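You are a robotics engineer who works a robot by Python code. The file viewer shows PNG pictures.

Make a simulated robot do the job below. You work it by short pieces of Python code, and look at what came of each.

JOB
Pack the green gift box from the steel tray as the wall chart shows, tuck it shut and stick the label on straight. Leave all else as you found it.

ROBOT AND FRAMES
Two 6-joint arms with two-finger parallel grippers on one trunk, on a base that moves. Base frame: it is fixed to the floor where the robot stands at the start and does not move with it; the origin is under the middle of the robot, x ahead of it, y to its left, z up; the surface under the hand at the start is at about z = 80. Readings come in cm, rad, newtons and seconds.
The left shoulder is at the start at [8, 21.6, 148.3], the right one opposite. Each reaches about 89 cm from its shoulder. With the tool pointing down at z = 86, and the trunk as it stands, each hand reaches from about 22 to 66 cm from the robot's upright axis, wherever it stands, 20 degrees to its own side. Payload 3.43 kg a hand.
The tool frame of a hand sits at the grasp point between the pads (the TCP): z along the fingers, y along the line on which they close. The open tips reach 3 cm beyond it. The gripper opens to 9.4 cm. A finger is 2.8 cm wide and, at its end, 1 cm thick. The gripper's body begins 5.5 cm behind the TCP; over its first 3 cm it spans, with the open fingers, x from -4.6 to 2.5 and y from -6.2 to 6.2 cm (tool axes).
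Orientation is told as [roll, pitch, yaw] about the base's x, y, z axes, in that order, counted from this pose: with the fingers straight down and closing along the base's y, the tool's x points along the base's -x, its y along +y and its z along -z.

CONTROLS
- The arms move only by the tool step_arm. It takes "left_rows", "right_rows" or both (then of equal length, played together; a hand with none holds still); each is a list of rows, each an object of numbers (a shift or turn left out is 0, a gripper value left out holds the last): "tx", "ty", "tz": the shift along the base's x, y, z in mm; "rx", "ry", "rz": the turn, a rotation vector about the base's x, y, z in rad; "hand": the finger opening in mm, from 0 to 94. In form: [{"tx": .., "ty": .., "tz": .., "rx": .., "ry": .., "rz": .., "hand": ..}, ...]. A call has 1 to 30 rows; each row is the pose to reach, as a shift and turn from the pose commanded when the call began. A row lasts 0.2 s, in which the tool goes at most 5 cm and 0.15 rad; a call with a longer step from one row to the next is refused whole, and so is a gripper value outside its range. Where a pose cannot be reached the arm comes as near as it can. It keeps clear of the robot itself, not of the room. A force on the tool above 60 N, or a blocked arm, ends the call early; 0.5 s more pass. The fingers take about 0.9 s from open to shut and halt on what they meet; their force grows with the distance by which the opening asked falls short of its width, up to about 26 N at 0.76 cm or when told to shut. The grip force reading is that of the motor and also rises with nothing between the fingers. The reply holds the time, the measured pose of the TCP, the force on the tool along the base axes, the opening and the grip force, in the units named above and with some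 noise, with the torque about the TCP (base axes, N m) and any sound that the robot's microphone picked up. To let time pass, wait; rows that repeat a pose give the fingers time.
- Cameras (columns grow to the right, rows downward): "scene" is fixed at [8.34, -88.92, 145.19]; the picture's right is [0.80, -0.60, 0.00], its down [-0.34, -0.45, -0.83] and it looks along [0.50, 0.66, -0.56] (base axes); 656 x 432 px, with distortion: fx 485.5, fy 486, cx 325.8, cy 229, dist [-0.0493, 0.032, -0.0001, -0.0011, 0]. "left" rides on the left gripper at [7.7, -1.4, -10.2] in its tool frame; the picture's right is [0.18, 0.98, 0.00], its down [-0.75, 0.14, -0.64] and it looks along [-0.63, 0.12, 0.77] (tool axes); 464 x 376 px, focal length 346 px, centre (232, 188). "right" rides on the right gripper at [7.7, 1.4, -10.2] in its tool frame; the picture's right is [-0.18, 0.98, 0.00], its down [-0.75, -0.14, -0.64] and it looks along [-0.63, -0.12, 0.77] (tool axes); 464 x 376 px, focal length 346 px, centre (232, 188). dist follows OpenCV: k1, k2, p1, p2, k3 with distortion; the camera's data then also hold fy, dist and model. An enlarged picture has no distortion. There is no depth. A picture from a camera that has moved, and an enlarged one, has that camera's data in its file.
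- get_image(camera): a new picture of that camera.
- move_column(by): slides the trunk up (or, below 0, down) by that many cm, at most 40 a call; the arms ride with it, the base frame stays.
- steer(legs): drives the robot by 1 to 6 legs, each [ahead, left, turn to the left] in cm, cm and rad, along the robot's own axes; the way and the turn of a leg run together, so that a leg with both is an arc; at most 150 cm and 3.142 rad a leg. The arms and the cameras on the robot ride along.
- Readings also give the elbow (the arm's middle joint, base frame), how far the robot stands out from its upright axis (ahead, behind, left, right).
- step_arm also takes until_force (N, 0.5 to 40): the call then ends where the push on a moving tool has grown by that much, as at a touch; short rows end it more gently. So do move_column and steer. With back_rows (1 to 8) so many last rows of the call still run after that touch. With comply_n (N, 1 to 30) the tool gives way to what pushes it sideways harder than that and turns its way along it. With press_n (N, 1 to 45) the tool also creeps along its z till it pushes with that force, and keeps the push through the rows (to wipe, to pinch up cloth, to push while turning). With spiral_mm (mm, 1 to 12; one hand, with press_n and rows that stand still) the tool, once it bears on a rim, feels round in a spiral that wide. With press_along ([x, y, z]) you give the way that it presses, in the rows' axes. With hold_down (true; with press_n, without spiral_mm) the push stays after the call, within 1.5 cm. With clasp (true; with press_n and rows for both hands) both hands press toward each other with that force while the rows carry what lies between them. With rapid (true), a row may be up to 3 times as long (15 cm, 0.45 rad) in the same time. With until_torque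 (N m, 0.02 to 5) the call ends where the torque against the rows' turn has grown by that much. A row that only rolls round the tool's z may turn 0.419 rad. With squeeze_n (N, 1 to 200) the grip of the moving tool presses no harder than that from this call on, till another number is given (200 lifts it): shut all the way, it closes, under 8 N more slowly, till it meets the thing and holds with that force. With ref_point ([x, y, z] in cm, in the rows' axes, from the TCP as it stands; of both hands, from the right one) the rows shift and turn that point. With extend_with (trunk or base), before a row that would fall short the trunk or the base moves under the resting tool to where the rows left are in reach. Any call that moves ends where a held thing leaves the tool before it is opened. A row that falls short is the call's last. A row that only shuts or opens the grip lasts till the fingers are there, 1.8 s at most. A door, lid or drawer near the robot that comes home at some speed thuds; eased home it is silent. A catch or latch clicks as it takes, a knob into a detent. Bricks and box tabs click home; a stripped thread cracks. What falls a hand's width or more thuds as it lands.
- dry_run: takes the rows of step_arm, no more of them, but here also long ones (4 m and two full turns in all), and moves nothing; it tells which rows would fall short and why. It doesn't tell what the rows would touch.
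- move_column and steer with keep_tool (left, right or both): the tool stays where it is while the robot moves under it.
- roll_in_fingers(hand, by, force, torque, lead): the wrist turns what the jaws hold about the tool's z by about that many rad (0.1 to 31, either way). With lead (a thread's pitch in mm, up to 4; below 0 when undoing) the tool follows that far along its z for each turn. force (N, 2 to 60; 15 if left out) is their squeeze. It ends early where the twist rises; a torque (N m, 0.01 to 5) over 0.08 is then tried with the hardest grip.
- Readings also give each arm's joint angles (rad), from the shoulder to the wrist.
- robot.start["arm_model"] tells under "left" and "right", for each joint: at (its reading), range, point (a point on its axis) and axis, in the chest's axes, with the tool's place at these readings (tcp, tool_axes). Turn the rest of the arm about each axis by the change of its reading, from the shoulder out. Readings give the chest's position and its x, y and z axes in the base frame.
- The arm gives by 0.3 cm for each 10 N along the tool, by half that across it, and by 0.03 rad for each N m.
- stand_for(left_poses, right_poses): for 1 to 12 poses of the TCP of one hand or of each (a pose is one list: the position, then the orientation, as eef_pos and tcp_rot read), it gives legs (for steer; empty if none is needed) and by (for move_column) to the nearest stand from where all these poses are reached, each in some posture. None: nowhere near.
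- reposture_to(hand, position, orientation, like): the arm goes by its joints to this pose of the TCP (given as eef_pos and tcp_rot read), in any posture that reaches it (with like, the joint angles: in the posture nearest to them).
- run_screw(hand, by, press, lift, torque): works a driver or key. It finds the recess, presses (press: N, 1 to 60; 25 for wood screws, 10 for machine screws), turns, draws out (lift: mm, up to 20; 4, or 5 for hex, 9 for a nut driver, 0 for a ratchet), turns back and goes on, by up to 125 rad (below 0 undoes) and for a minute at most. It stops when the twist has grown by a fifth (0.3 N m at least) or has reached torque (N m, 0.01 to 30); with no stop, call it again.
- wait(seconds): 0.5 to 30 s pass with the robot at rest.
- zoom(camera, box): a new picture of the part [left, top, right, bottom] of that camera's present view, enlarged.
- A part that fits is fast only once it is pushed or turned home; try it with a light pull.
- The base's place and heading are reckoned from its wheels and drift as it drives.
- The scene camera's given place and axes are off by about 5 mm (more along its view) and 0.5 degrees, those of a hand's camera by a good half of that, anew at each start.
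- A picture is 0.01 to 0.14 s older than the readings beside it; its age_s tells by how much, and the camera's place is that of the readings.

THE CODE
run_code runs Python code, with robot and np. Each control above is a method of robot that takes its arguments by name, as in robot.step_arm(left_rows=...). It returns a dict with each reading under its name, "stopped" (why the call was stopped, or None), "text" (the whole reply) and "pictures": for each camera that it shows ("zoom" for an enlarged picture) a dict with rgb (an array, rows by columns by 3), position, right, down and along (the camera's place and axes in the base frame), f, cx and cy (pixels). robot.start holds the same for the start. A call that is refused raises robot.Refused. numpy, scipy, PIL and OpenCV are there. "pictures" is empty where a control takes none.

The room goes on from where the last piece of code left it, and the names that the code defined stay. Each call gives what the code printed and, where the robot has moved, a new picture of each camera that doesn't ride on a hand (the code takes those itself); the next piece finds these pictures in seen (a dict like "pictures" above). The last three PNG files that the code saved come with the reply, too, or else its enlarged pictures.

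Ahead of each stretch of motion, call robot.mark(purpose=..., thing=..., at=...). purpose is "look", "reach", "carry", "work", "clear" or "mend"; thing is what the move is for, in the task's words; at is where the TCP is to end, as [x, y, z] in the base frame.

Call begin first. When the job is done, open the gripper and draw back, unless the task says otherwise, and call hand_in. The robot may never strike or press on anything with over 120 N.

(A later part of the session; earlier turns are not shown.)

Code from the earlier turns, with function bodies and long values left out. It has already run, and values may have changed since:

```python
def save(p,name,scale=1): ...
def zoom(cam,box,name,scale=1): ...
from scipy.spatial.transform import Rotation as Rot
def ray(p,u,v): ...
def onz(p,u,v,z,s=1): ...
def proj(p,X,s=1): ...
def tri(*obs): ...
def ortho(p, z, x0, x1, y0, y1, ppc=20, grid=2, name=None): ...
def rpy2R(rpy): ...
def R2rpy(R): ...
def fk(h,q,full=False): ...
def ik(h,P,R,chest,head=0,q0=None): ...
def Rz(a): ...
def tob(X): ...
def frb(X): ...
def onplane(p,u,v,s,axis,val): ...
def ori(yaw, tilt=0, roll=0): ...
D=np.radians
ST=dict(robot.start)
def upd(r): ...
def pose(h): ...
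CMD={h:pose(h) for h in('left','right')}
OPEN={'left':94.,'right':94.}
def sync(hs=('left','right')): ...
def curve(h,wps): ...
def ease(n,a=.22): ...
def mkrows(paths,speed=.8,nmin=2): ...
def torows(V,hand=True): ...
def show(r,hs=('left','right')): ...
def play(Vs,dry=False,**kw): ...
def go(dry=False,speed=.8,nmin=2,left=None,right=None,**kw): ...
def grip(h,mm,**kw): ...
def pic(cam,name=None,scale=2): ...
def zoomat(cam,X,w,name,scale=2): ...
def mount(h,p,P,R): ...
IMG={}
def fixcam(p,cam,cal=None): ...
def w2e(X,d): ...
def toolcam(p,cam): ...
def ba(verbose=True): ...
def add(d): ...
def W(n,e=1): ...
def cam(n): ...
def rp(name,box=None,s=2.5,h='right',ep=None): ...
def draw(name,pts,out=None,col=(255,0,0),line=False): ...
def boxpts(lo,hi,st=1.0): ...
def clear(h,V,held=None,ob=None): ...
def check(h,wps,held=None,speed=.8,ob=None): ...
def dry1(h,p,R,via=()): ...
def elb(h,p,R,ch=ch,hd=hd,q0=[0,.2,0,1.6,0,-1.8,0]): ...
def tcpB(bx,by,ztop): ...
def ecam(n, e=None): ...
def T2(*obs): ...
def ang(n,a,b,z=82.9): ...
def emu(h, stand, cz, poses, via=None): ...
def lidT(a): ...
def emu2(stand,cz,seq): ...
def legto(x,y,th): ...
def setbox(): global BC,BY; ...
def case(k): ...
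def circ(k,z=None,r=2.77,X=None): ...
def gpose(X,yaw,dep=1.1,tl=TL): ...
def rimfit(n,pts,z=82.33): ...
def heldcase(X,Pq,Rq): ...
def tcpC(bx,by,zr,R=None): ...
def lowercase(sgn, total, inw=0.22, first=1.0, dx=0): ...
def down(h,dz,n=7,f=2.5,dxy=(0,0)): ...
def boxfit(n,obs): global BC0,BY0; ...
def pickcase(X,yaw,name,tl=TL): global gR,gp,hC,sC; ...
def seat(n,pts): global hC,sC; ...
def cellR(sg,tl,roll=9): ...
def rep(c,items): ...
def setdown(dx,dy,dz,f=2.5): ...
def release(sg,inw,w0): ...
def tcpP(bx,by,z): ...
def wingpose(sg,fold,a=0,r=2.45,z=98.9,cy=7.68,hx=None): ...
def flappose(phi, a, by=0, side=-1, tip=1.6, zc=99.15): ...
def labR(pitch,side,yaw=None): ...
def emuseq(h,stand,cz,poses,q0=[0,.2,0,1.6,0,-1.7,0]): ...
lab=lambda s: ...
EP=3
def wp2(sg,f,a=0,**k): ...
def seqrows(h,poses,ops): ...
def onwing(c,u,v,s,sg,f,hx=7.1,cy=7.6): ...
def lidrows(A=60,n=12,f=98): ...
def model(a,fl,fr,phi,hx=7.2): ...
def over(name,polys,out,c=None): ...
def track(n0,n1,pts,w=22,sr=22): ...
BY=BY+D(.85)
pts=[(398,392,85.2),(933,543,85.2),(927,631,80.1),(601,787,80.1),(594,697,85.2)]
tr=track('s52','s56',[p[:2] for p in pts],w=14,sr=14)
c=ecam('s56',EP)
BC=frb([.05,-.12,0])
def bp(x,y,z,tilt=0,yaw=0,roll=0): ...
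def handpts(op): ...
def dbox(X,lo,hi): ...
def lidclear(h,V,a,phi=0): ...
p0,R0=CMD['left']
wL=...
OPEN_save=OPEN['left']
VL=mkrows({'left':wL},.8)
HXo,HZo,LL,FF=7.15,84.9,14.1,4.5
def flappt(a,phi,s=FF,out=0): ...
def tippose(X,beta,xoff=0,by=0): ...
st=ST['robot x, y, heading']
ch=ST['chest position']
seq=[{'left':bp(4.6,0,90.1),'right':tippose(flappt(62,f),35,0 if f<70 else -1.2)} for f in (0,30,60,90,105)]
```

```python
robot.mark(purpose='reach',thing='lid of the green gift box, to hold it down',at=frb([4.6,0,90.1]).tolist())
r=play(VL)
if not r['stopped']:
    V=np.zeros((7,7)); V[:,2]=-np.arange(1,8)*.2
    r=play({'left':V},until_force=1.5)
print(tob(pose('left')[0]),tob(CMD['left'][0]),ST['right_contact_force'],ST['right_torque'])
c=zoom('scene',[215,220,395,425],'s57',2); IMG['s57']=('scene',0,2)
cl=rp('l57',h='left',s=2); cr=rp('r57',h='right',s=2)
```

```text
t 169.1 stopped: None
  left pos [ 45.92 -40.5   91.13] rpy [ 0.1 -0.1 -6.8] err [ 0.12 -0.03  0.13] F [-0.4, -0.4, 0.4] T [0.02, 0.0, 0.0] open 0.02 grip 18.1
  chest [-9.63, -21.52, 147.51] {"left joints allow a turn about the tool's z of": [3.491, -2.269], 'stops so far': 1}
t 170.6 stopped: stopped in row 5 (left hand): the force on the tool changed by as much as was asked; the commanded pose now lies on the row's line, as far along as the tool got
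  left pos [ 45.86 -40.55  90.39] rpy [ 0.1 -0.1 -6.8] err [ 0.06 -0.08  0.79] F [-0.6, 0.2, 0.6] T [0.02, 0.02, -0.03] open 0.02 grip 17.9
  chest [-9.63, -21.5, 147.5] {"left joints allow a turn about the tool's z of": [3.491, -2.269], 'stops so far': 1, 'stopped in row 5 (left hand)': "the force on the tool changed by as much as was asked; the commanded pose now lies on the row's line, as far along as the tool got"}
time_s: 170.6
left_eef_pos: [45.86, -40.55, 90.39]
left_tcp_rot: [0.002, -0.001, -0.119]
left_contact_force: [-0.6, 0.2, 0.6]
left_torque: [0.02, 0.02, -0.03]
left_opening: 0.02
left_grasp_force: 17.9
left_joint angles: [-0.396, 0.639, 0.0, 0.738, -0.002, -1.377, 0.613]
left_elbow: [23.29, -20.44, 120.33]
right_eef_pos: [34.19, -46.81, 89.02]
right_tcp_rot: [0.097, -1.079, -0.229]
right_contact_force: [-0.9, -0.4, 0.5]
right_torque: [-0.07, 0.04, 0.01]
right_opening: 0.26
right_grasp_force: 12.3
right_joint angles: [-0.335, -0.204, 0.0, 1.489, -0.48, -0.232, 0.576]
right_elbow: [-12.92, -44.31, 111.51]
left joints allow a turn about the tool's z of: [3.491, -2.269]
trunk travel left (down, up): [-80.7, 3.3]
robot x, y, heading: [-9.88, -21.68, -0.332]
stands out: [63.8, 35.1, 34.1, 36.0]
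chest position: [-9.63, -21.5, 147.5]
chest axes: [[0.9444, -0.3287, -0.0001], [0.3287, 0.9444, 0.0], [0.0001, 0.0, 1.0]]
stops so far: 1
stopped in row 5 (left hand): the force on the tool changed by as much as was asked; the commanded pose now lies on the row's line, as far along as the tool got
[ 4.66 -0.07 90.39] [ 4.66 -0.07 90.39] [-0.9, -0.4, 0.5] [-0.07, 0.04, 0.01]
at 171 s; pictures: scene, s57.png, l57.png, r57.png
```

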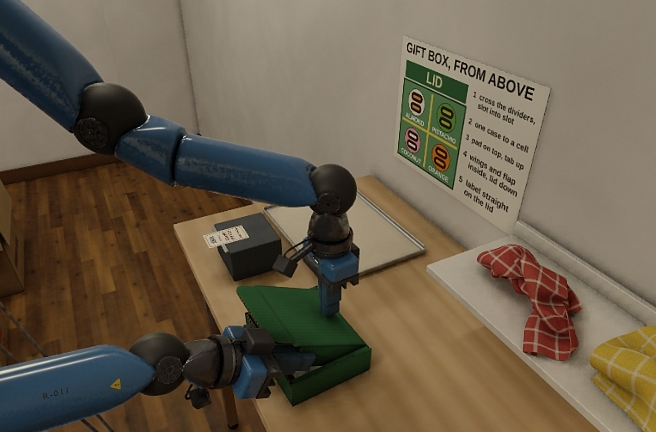

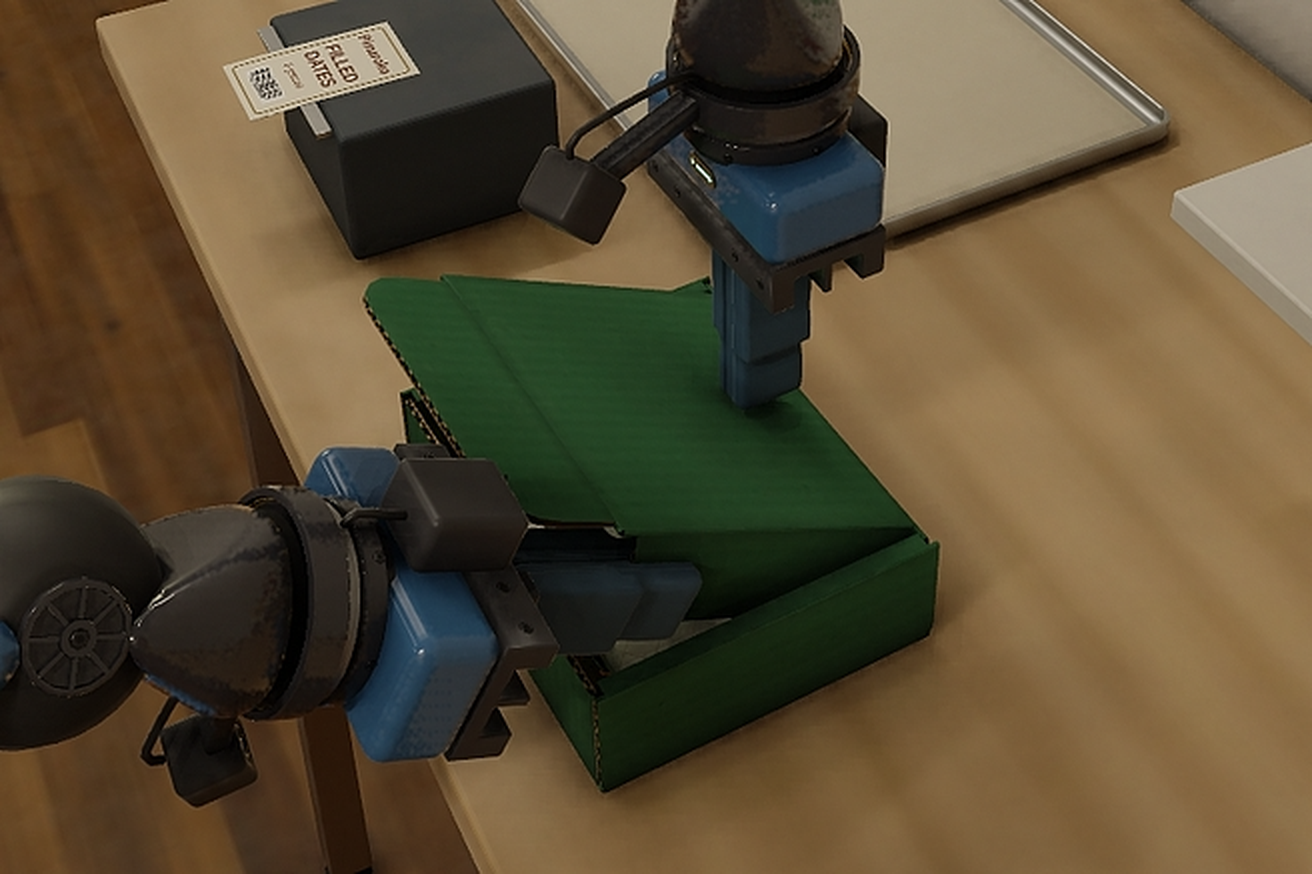

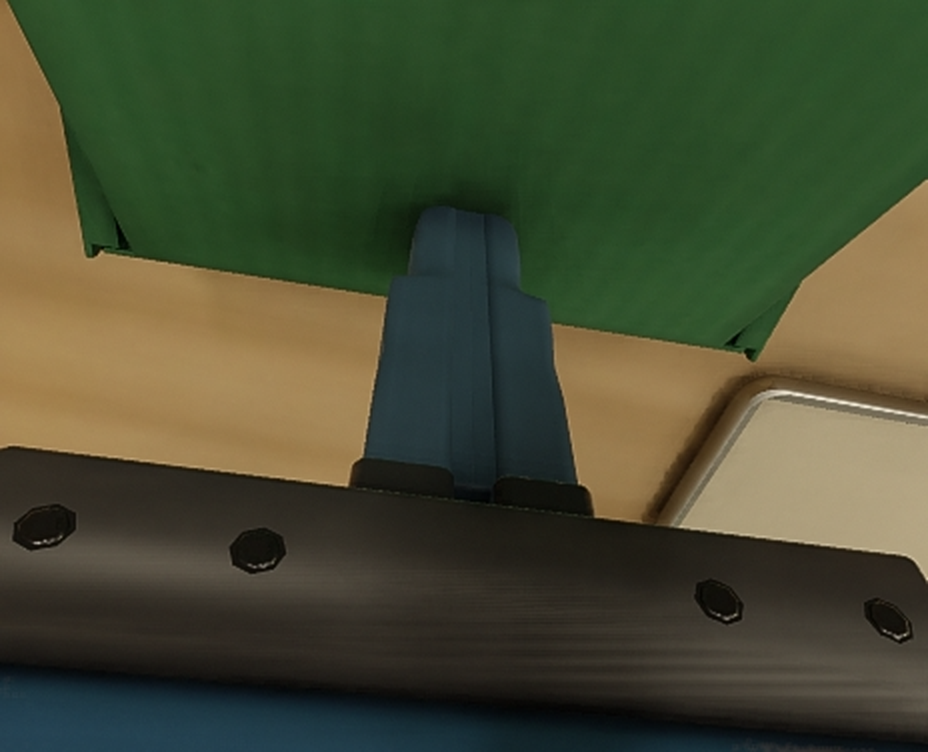

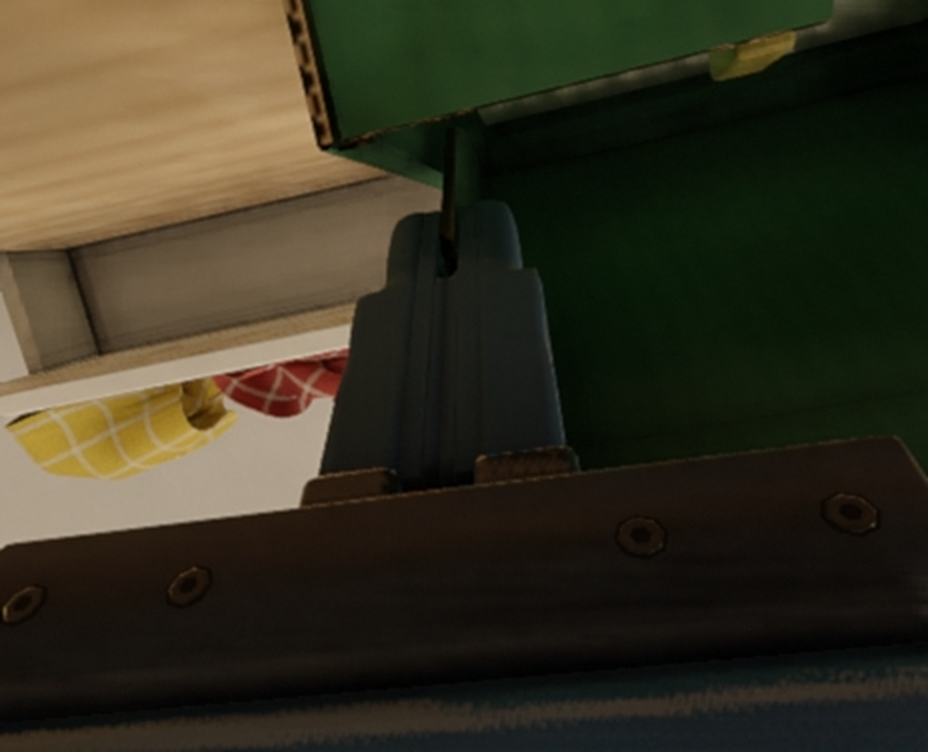

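```python
p0,R0=CMD['right']; print(tob(p0))
pe,Re=tippose(flappt(62.5,0),35); pe=pe-1.1*Re[:,2]; print(tob(pe))
wR=[(p0-3.2*R0[:,2],R0,13),(*bp(-10.2,-11.0,91.6,59),11),(*bp(-12.3,-10.3,94.8,49),5),(*bp(-12.8,-5,97.2,39),0),(pe,Re,0)]
sv=OPEN['right']; OPEN['right']=13.
VR=mkrows({'right':wR},.8); lidclear('right',VR['right'],62); OPEN['right']=sv
VR['right']=np.vstack([[0,0,0,0,0,0,13],VR['right']]); n=len(VR['right'])
VL=np.zeros((n,7)); VL[1:,2]=-.2; VR['left']=VL
r=play(VR,dry=True)
```

```text
[-5.96 -7.52 89.09]
[-11.7    0.    96.85]
lid flap wing box disp: (1.0 0.9 0.1 2.2 24) (1.3 1.1 2.0 3.4 27) (3.3 2.1 4.5 5.6 29) (4.7 1.4 6.0 8.1 29) (5.9 1.8 7.3 9.9 27) (5.5 1.5 8.3 9.7 24) (4.9 0.9 9.1 9.2 22)
8 rows: every row is in reach
at 171 s; pictures: scene
```

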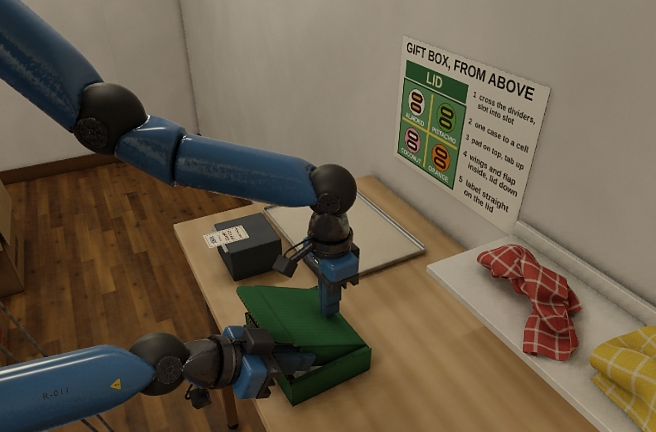

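```python
pe=pe-.3*Re[:,2]
wR=[(p0-3.2*R0[:,2],R0,13),(*bp(-10.2,-11.0,91.6,59),11),(*bp(-12.6,-10.4,94.8,49),5),(*bp(-13.1,-5,97.4,39),0),(pe,Re,0)]
sv=OPEN['right']; OPEN['right']=13.
VR=mkrows({'right':wR},.6); lidclear('right',VR['right'],62); OPEN['right']=sv
VR['right']=np.vstack([[0,0,0,0,0,0,13],VR['right']]); n=len(VR['right'])
VL=np.zeros((n,7)); VL[1:,2]=-.2; VR['left']=VL
robot.mark(purpose='reach',thing='flap of the green gift box',at=pe.tolist())
r=play(VR)
print(tob(pose('left')[0]),tob(pose('right')[0]))
c=zoom('scene',[215,220,395,425],'s58',2); IMG['s58']=('scene',0,2)
cl=rp('l58',h='left',s=2); cr=rp('r58',h='right',s=2)
```

```text
lid flap wing box disp: (1.0 0.9 0.1 1.9 24) (1.0 0.9 1.3 2.9 25) (2.2 1.8 3.0 3.9 29) (3.8 2.3 4.9 6.1 29) (4.9 1.7 6.2 8.0 30) (5.9 1.8 7.3 9.8 28) (6.3 2.1 8.1 10.3 26) (5.7 1.7 8.8 9.9 23) (5.2 1.2 9.3 9.5 22)
t 173.3 stopped: None
  right pos [ 29.22 -38.53  97.01] rpy [ -0.1 -35.1  -6.7] err [-0.23 -0.03 -0.08] F [-0.8, -1.3, 0.4] T [0.02, 0.01, 0.01] open 0.0 grip 0.1
  left pos [ 45.8  -40.51  90.33] rpy [ 0.1 -0.1 -6.8] err [-0.06  0.04  0.14] F [0.9, -0.4, 5.8] T [-0.03, 0.06, -0.01] open 0.02 grip 17.7
  chest [-9.65, -21.47, 147.51] {"left joints allow a turn about the tool's z of": [3.491, -2.269], "right joints allow a turn about the tool's z of": [2.618, -3.316], 'stops so far': 1}
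[ 4.6  -0.04 90.33] [-12.1   -0.06  97.01]
at 173 s; pictures: scene, s58.png, l58.png, r58.png
```

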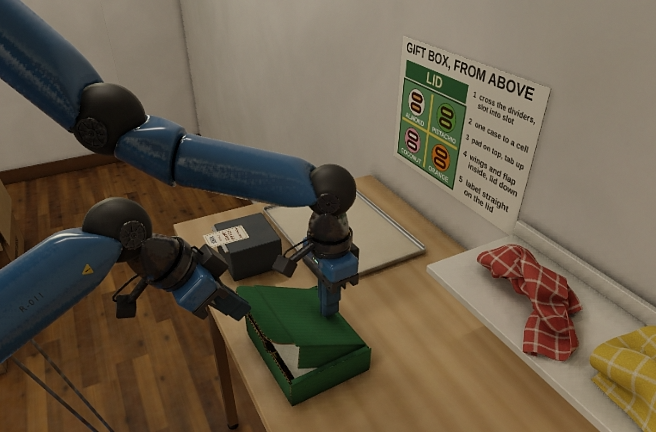

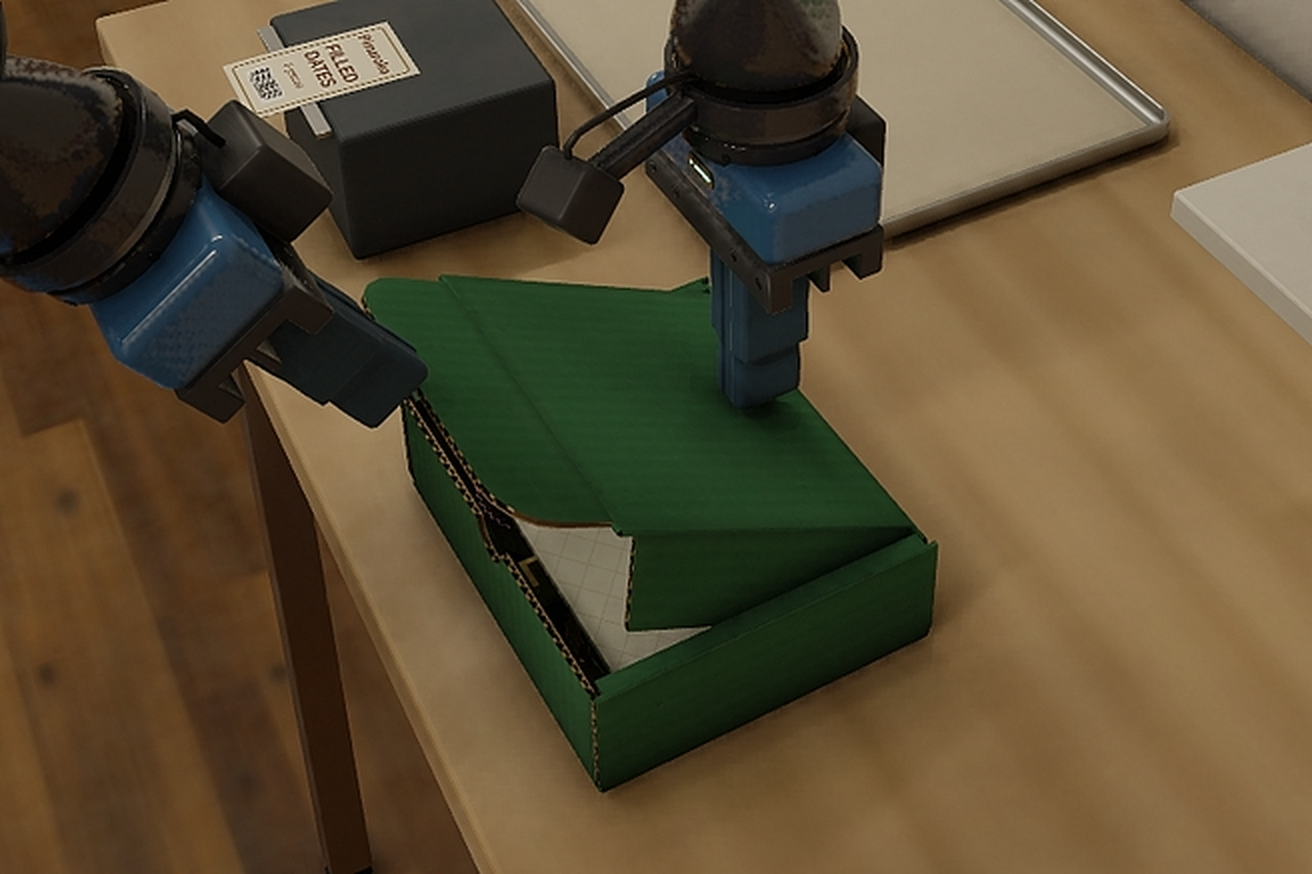

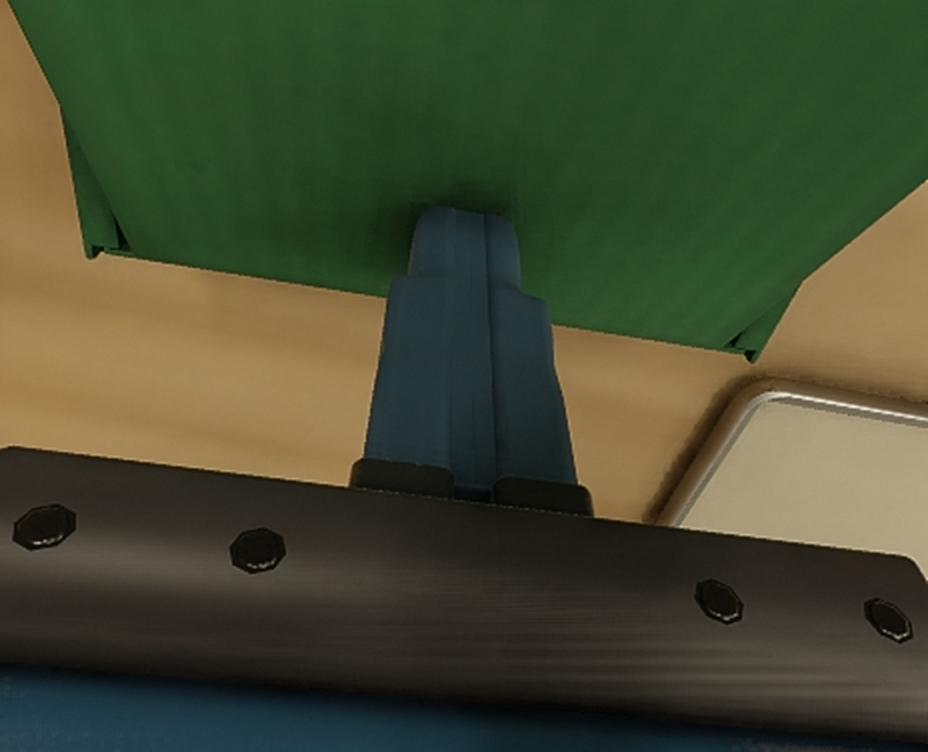

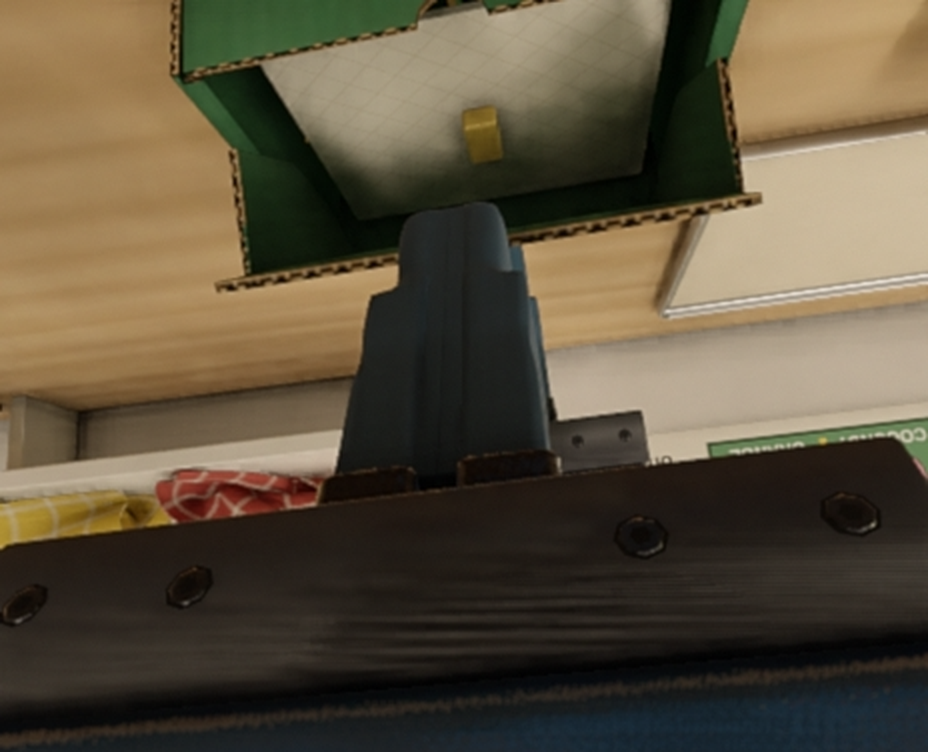

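```python
def line2(c,uv1,uv2,s):
    # plane through camera and an image line, cut at by=0 -> 2D line n.(bx,z)=d
    o,d1=ray(c,(uv1[0]+.5)/s-.5,(uv1[1]+.5)/s-.5); _,d2=ray(c,(uv2[0]+.5)/s-.5,(uv2[1]+.5)/s-.5)
    n=Rz(-BY)@np.cross(d1,d2); n/=np.linalg.norm(n[[0,2]]); ob=tob(o); return n[[0,2]],n@ob,np.degrees(n[1])
def edge2(A,B):
    n1,d1,s1=line2(*A); n2,d2,s2=line2(*B); return np.linalg.solve([n1,n2],[d1,d2]).round(2),round(s1,1),round(s2,1)
cs=ecam('s58',EP)
print('flap tip',edge2((cs,(367,309),(476,483),2),(cr,(260,281),(720,205),2)))
print('front wall top',edge2((cs,(415,399),(594,688),2),(cr,(190,76),(410,26),2)))
print('wall top at z',tob(onz(cr,190,76,85.15,2)),tob(onz(cr,410,26,85.15,2)),tob(onz(cr,545,1,85.15,2)))
over('s58',[[frb(flappt(62,0)+[0,y,0]) for y in (-6,6)],[frb(flappt(62,0,0)+[0,y,0]) for y in (-7.7,7.7)]],'o58')
pr,Rr=pose('right'); print('face centre',tob(pr+3*Rr[:,2]))
```

```text
flap tip (array([-9.42, 93.87]), np.float64(1.0), np.float64(-0.1))
front wall top (array([-6.85, 84.94]), np.float64(1.1), np.float64(0.8))
wall top at z [-6.89 -8.58 85.15] [-7.05 -1.33 85.15] [-6.92  2.78 85.15]
face centre [-10.37  -0.06  94.56]
at 173 s; pictures: o58.png
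```

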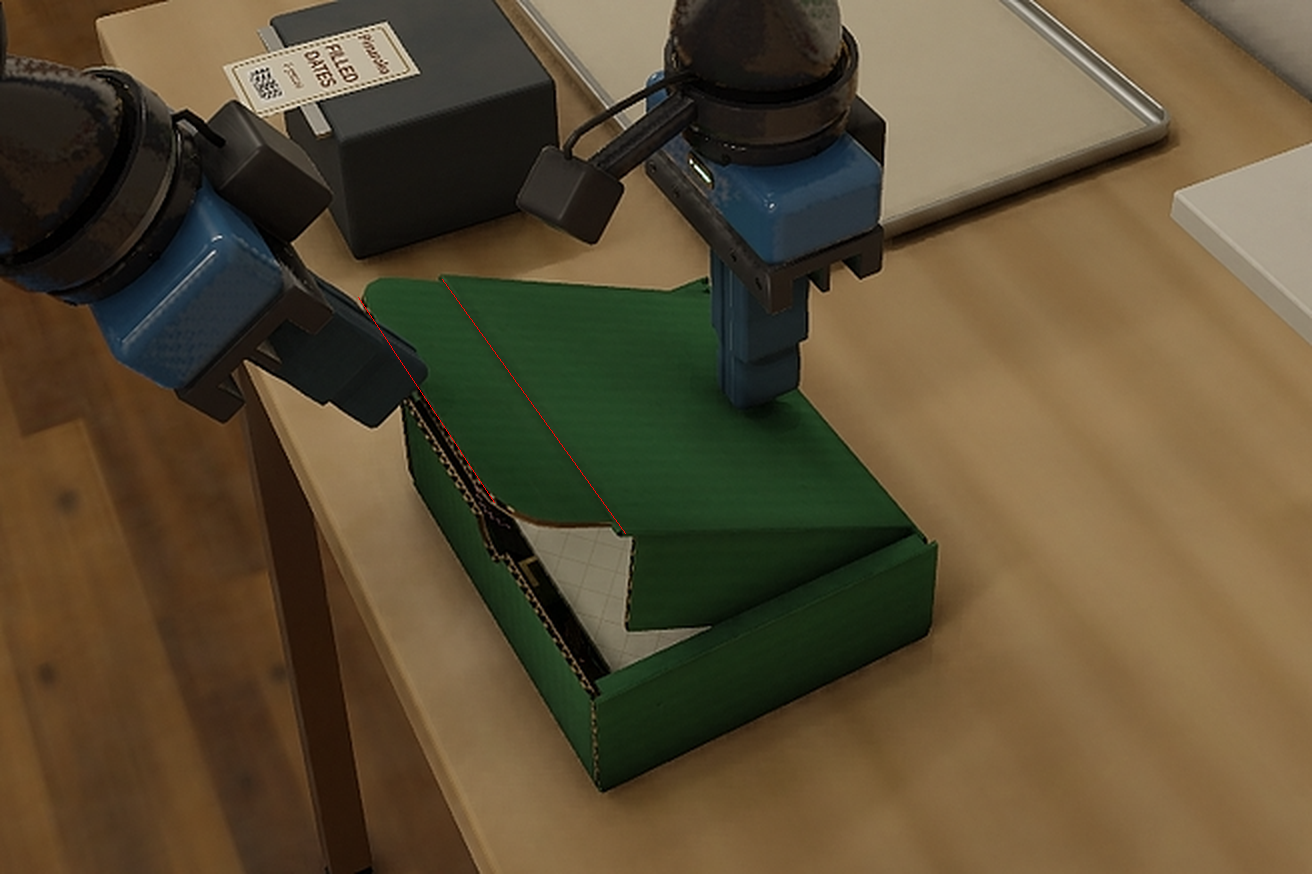

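```python
def sweep(a,phi,beta=35,x0=0.0):
    psi=phi+a-90
    if psi<=beta: return tippose(flappt(a,phi,FF+.03,.14),beta,x0)
    return tippose(flappt(a,phi,FF-1.4-x0,.14),beta,-1.4)
phis=[0,7,15,24,33,43,53,63,72,81,89,96,101,104]
poses=[sweep(61.6,f) for f in phis]
poses=[(poses[0][0]-.45*poses[0][1][:,2],poses[0][1])]+poses[1:]
for (p,R) in poses: print(tob(p+3*R[:,2])[[0,2]],end=' ')
Vs={'right':seqrows('right',poses,[0]*len(poses))}; r=play(Vs,dry=True)
robot.mark(purpose='work',thing='flap of the green gift box',at=poses[-1][0].tolist())
r=play(Vs,until_force=12)
print(tob(pose('left')[0]),tob(pose('right')[0]),ST['left_contact_force'])
c=zoom('scene',[215,220,395,425],'s59',2); IMG['s59']=('scene',0,2)
cl=rp('l59',h='left',s=2); cr=rp('r59',h='right',s=2)
```

```text
[-9.43 94.25] [-9.42 93.39] [-9.63 92.79] [-9.76 92.09] [-9.78 91.38] [-9.67 90.6 ] [-9.43 89.85] [-9.06 89.15] [-8.74 88.77] [-8.39 88.43] [-8.04 88.17] [-7.71 87.99] [-7.46 87.89] [-7.31 87.84] 14 rows: every row is in reach
t 177.3 stopped: None
  right pos [ 31.99 -39.01  90.4 ] rpy [  0.2 -35.2  -6.6] err [-0.29 -0.17  0.11] F [-0.7, -0.8, 0.4] T [-0.01, 0.01, 0.0] open 0.0 grip 0.1
  chest [-9.64, -21.51, 147.5] {"right joints allow a turn about the tool's z of": [2.443, -3.316], 'stops so far': 1}
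[ 4.57  0.05 90.25] [-9.29 -0.2  90.4 ] [-0.3, -0.2, -0.6]
at 177 s; pictures: scene, s59.png, l59.png, r59.png
```

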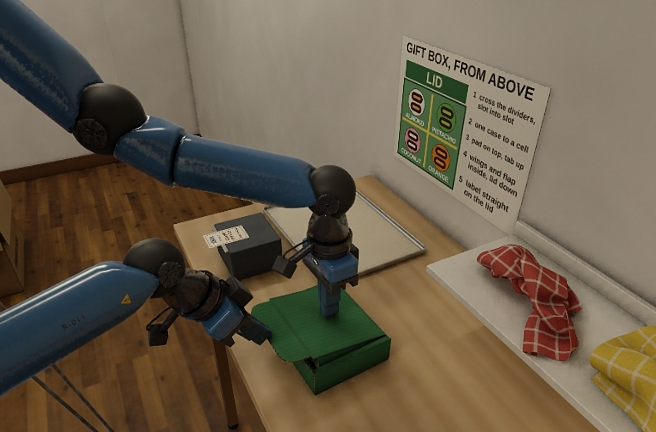

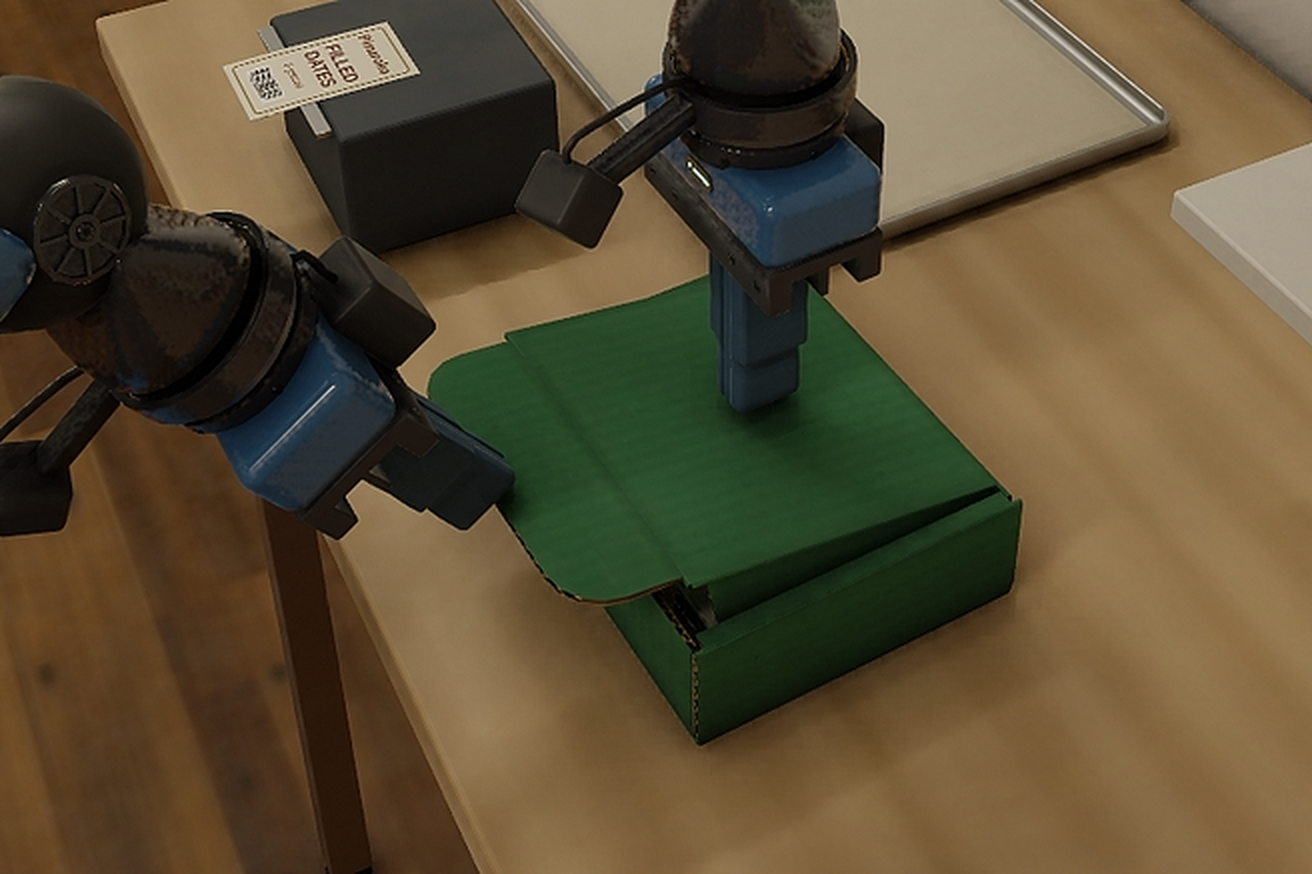

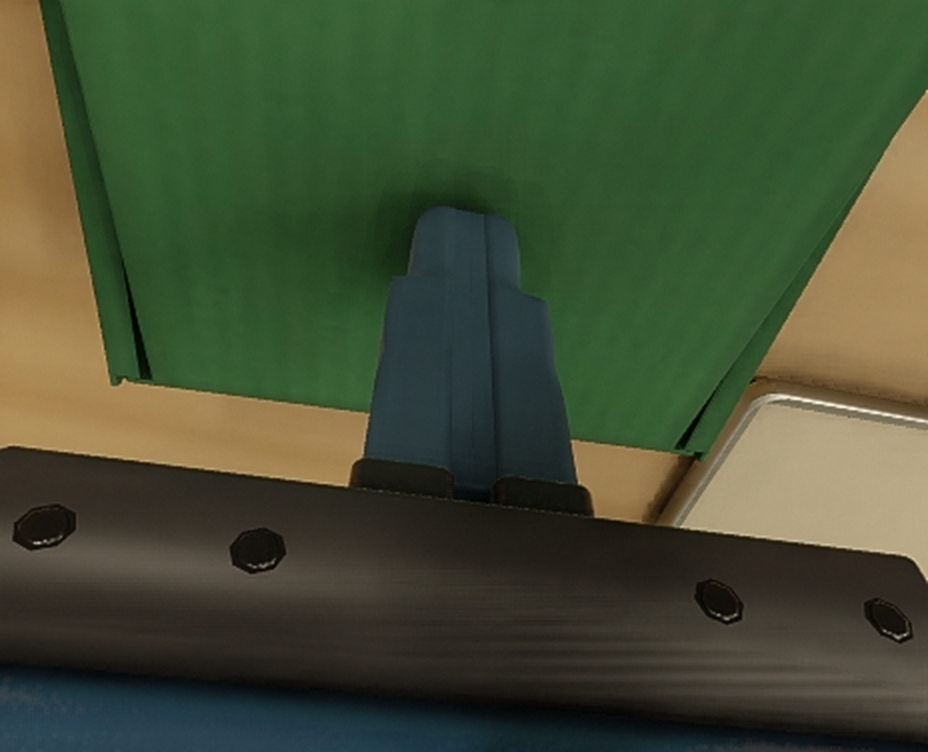

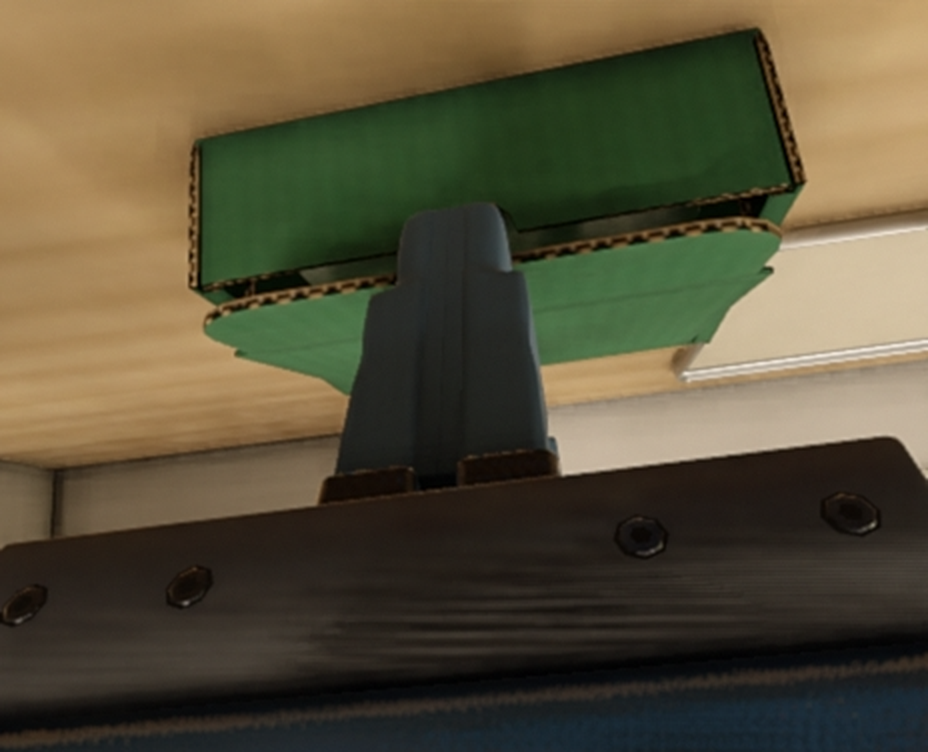

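```python
cs=ecam('s59',EP); cs0=ecam('s58',EP)
old=[((937,543),85.2),((929,634),80.1),((603,789),80.1),((595,697),85.2)]
new=[((1020,501),85.2),((1012,590),80.1),((699,742),80.1),((695,652),85.2)]
A=np.array([tob(onz(cs0,*uv,z,2))[:2] for uv,z in old]); B=np.array([tob(onz(cs,*uv,z,2))[:2] for uv,z in new]); print(A,B-A)
print('right cam front corners',tob(onz(cr,192,290,85.15,2)),tob(onz(cr,803,183,85.15,2)),tob(onz(cr,194,143,80.1,2)),tob(onz(cr,760,30,80.1,2)))
print('left cam back corners',tob(onz(cl,112,383,85.2,2)),tob(onz(cl,704,457,85.2,2)),' before',tob(onz(cam('l58'),87,257,85.2,2)),tob(onz(cam('l58'),753,361,85.2,2)))
print('flap tip',edge2((cs,(430,398),(548,577),2),(cr,(260,299),(720,225),2)))
print('crease',onplane(cs,506,333,2,1,7.75),onplane(cs,691,587,2,1,-7.75))
pr,Rr=pose('right'); print('face centre',tob(pr+3*Rr[:,2]))
st=ST['robot x, y, heading']; ch=np.array(ST['chest position'])
for cz in (147.5,144,141,138):
    c2=np.r_[ch[:2],cz]
    q,e,m=ik('left',*bp(13.6,0,85.3),c2,st[2],ST['left_joint angles']); print(cz,'L',q.round(2),round(e,2))
    q,e,m=ik('left',*bp(4.6,0,90.3),c2,st[2],ST['left_joint angles']); print(cz,'L now',q.round(2),round(e,2))
    for b in (35,60,75):
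        q,e,m=ik('right',*tippose([-7.3,0,88],b),c2,st[2],ST['right_joint angles']); print(cz,'R',b,q.round(2),round(e,2))
```

```text
[[ 7.25 -8.98]
 [ 7.16 -9.04]
 [-7.19 -8.77]
 [-7.24 -8.66]] [[ 4.03  0.11]
 [ 4.16  0.11]
 [ 4.03 -0.02]
 [ 4.   -0.09]]
right cam front corners [-2.49 -9.27 85.15] [-2.83  8.92 85.15] [-2.78 -9.05 80.1 ] [-2.92  8.81 80.1 ]
left cam back corners [11.41 -8.94 85.2 ] [11.15  8.94 85.2 ]  before [ 7.38 -8.99 85.2 ] [ 7.39  8.78 85.2 ]
flap tip (array([-7.19, 87.98]), np.float64(0.2), np.float64(-0.1))
crease [-2.78  7.75 87.48] [-2.8  -7.75 87.41]
face centre [-7.56 -0.18 87.95]
147.5 L [-0.32  0.85  0.    0.22  0.   -0.91  0.53] 5.31
147.5 L now [-0.4   0.64  0.    0.74  0.   -1.38  0.61] 0.0
147.5 R 35 [-0.56 -0.13  0.    1.7  -0.24 -1.    0.42] 0.0
147.5 R 60 [-0.66 -0.25  0.    1.56 -0.93 -0.49  1.11] 0.0
147.5 R 75 [-0.71 -0.23  0.    1.35 -1.87 -0.5   2.05] 0.0
144 L [-0.32  0.9   0.    0.22  0.   -1.    0.53] 3.76
144 L now [-0.4   0.6   0.    0.92  0.   -1.52  0.61] 0.0
144 R 35 [-0.56 -0.14  0.    1.82 -0.22 -1.1   0.4 ] 0.0
144 R 60 [-0.66 -0.28  0.    1.7  -0.79 -0.56  0.94] 0.0
144 R 75 [-0.71 -0.28  0.    1.51 -1.66 -0.48  1.81] 0.0
141 L [-0.32  0.94  0.    0.22  0.   -1.08  0.53] 2.56
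141 L now [-0.4   0.58  0.    1.04  0.   -1.62  0.61] 0.0
141 R 35 [-0.56 -0.14  0.    1.91 -0.21 -1.2   0.37] 0.0
141 R 60 [-0.66 -0.3   0.    1.81 -0.69 -0.63  0.83] 0.0
141 R 75 [-0.71 -0.32  0.    1.64 -1.48 -0.48  1.6 ] 0.0
138 L [-0.32  0.99  0.    0.22  0.   -1.16  0.53] 1.46
138 L now [-0.4   0.58  0.    1.14  0.   -1.72  0.61] 0.0
138 R 35 [-0.56 -0.13  0.    1.99 -0.21 -1.29  0.35] 0.0
138 R 60 [-0.66 -0.31  0.    1.92 -0.62 -0.7   0.74] 0.0
138 R 75 [-0.71 -0.34  0.    1.76 -1.31 -0.5   1.41] 0.0
at 177 s; pictures: none, as the robot has not moved
```

```python
st=ST['robot x, y, heading']; ch=np.array(ST['chest position'])
def stoppose(hx,tilt=15,deep=1.8):
    R=ori(0,D(tilt)); return frb(np.array([hx,0,85.0])-R@np.array([1.4,0,3-deep])),Rz(BY)@R
print(tob(stoppose(11.35)[0]))
for cz in (141,139.5,138):
    c2=np.r_[ch[:2],cz]
    for P in (stoppose(12.0),stoppose(7.3),bp(4.6,0,90.3),bp(-3,0,88.2)):
        q,e,m=ik('left',*P,c2,st[2],ST['left_joint angles']); print(cz,'L',q.round(2),round(e,2),round(m,2))
    emu2([ch[0],ch[1],st[2]],cz,[{'left':stoppose(12),'right':tippose([-7.3,0,88],35)},{'left':stoppose(11.3),'right':tippose([-7.3,0,86.7],55)},{'left':stoppose(10),'right':tippose([-7.3,0,86.7],80)},{'left':stoppose(7.3),'right':tippose([-6.4,0,86.9],82)},{'left':bp(5,0,89.7),'right':tippose([-6.4,0,86.9],85)}])
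```

```text
[12.39  0.   86.52]
141 L [-0.37  0.75  0.    0.59 -0.16 -1.13  0.63] 0.0 0.56
141 L [-0.42  0.56  0.    0.95 -0.16 -1.29  0.66] 0.0 0.71
141 L [-0.4   0.58  0.    1.04  0.   -1.62  0.61] 0.0 0.38
141 L [-0.49  0.38  0.    1.3   0.   -1.68  0.7 ] 0.0 0.32
[np.float64(-9.64), np.float64(-21.51), -0.332] 141 every row is in reach
139.5 L [-0.37  0.72  0.    0.7  -0.15 -1.2   0.62] 0.0 0.66
139.5 L [-0.42  0.55  0.    1.01 -0.16 -1.35  0.65] 0.0 0.66
139.5 L [-0.4   0.58  0.    1.09  0.   -1.67  0.61] 0.0 0.34
139.5 L [-0.49  0.38  0.    1.35  0.   -1.73  0.7 ] 0.0 0.28
[np.float64(-9.64), np.float64(-21.51), -0.332] 139.5 every row is in reach
138 L [-0.37  0.7   0.    0.78 -0.15 -1.27  0.61] 0.0 0.74
138 L [-0.42  0.54  0.    1.07 -0.16 -1.4   0.64] 0.0 0.61
138 L [-0.4   0.58  0.    1.14  0.   -1.72  0.61] 0.0 0.29
138 L [-0.49  0.39  0.    1.39  0.   -1.78  0.7 ] 0.0 0.23
[np.float64(-9.64), np.float64(-21.51), -0.332] 138 every row is in reach
at 177 s; pictures: scene
```

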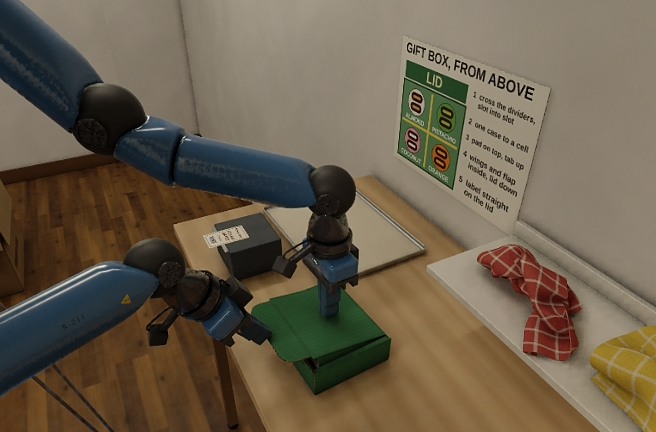

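```python
robot.mark(purpose='mend',thing='green gift box, backing it so that it cannot slide while the flap is folded',at=stoppose(11.35)[0].tolist())
r=upd(robot.move_column(by=-7,keep_tool='both')); show(r,['left','right']); sync(['left','right'])
print(tob(pose('left')[0]),tob(pose('right')[0]))
ps,Rs=stoppose(11.75)
wL=[(*bp(10,0,90.2,9),0),(*bp(12.9,0,89.2,15),0),(ps,Rs,0)]
VL=mkrows({'left':wL},.55)
for v in VL['left']:
    p=CMD['left'][0]+v[:3]; R=Rot.from_rotvec(v[3:6]).as_matrix()@CMD['left'][1]; print(tob(p+R@[1.4,0,3])[[0,2]],end=' ')
r=play(VL,dry=True)
```

```text
t 179.0 stopped: None
  left pos [ 45.78 -40.42  90.29] rpy [ 0.1 -0.1 -6.8] err [-0.08  0.13  0.1 ] F [0.5, 0.3, 0.1] T [-0.02, -0.02, 0.01] open 0.02 grip 18.1
  right pos [ 32.16 -38.99  90.35] rpy [  0.1 -35.2  -6.6] err [-0.12 -0.15  0.06] F [-0.1, 0.3, 1.0] T [-0.01, -0.01, 0.0] open 0.0 grip 0.1
  chest [-9.79, -21.52, 140.5] {'stops so far': 1}
[ 4.57  0.05 90.29] [-9.12 -0.16 90.35]
[ 5.04 87.22] [ 8.08 87.08] [11.19 86.64] [12.32 85.15] [12.22 83.26] 5 rows: every row is in reach
at 179 s; pictures: scene
```

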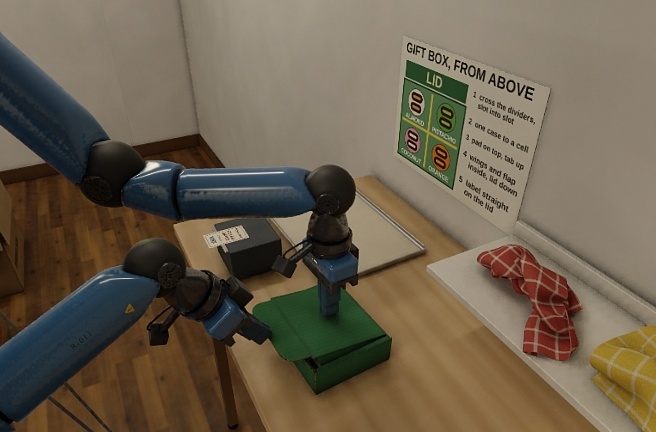

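```python
r=play(VL)
if not r['stopped']:
    d=Rz(BY)@np.array([-1,0,0]); V=np.zeros((5,7)); V[:,:3]=np.outer(np.arange(1,6)*.12,d)
    r=upd(robot.step_arm(left_rows=torows(V,False),until_force=2.5)); show(r,['left','right'])
    if r['stopped']: sync(['left'])
    else: CMD['left']=(CMD['left'][0]+V[-1,:3],CMD['left'][1])
print(tob(pose('left')[0]),tob(pose('right')[0]))
c=zoom('scene',[225,230,405,415],'s60',2); IMG['s60']=('scene',0,2)
cl=rp('l60',h='left',s=2); cr=rp('r60',h='right',s=2)
```

```text
t 180.5 stopped: None
  left pos [ 54.04 -41.46  86.42] rpy [ -0.2 -14.6  -6.7] err [ 0.1  -0.01 -0.1 ] F [0.1, 0.4, 0.2] T [0.01, 0.02, -0.01] open 0.02 grip 18.1
  chest [-9.79, -21.53, 140.51] {"left joints allow a turn about the tool's z of": [3.491, -2.269], 'stops so far': 1}
t 182.0 stopped: stopped in row 5 (left hand): the force on the tool changed by as much as was asked; the commanded pose now lies on the row's line, as far along as the tool got
  left pos [ 53.55 -41.47  86.5 ] rpy [ -0.3 -14.4  -6.7] err [-0.39 -0.02 -0.02] F [1.2, -0.8, 0.1] T [0.0, 0.0, 0.01] open 0.02 grip 18.9
  right pos [ 32.14 -38.98  90.31] rpy [  0.1 -35.2  -6.6] err [-0.02  0.01 -0.04] F [-1.2, -0.2, 0.9] T [0.03, 0.0, 0.05] open 0.0 grip 0.2
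  chest [-9.81, -21.52, 140.51] {"left joints allow a turn about the tool's z of": [3.491, -2.269], 'stops so far': 1, 'stopped in row 5 (left hand)': "the force on the tool changed by as much as was asked; the commanded pose now lies on the row's line, as far along as the tool got"}
[12.41 -0.06 86.5 ] [-9.15 -0.15 90.31]
at 182 s; pictures: scene, s60.png, l60.png, r60.png
```

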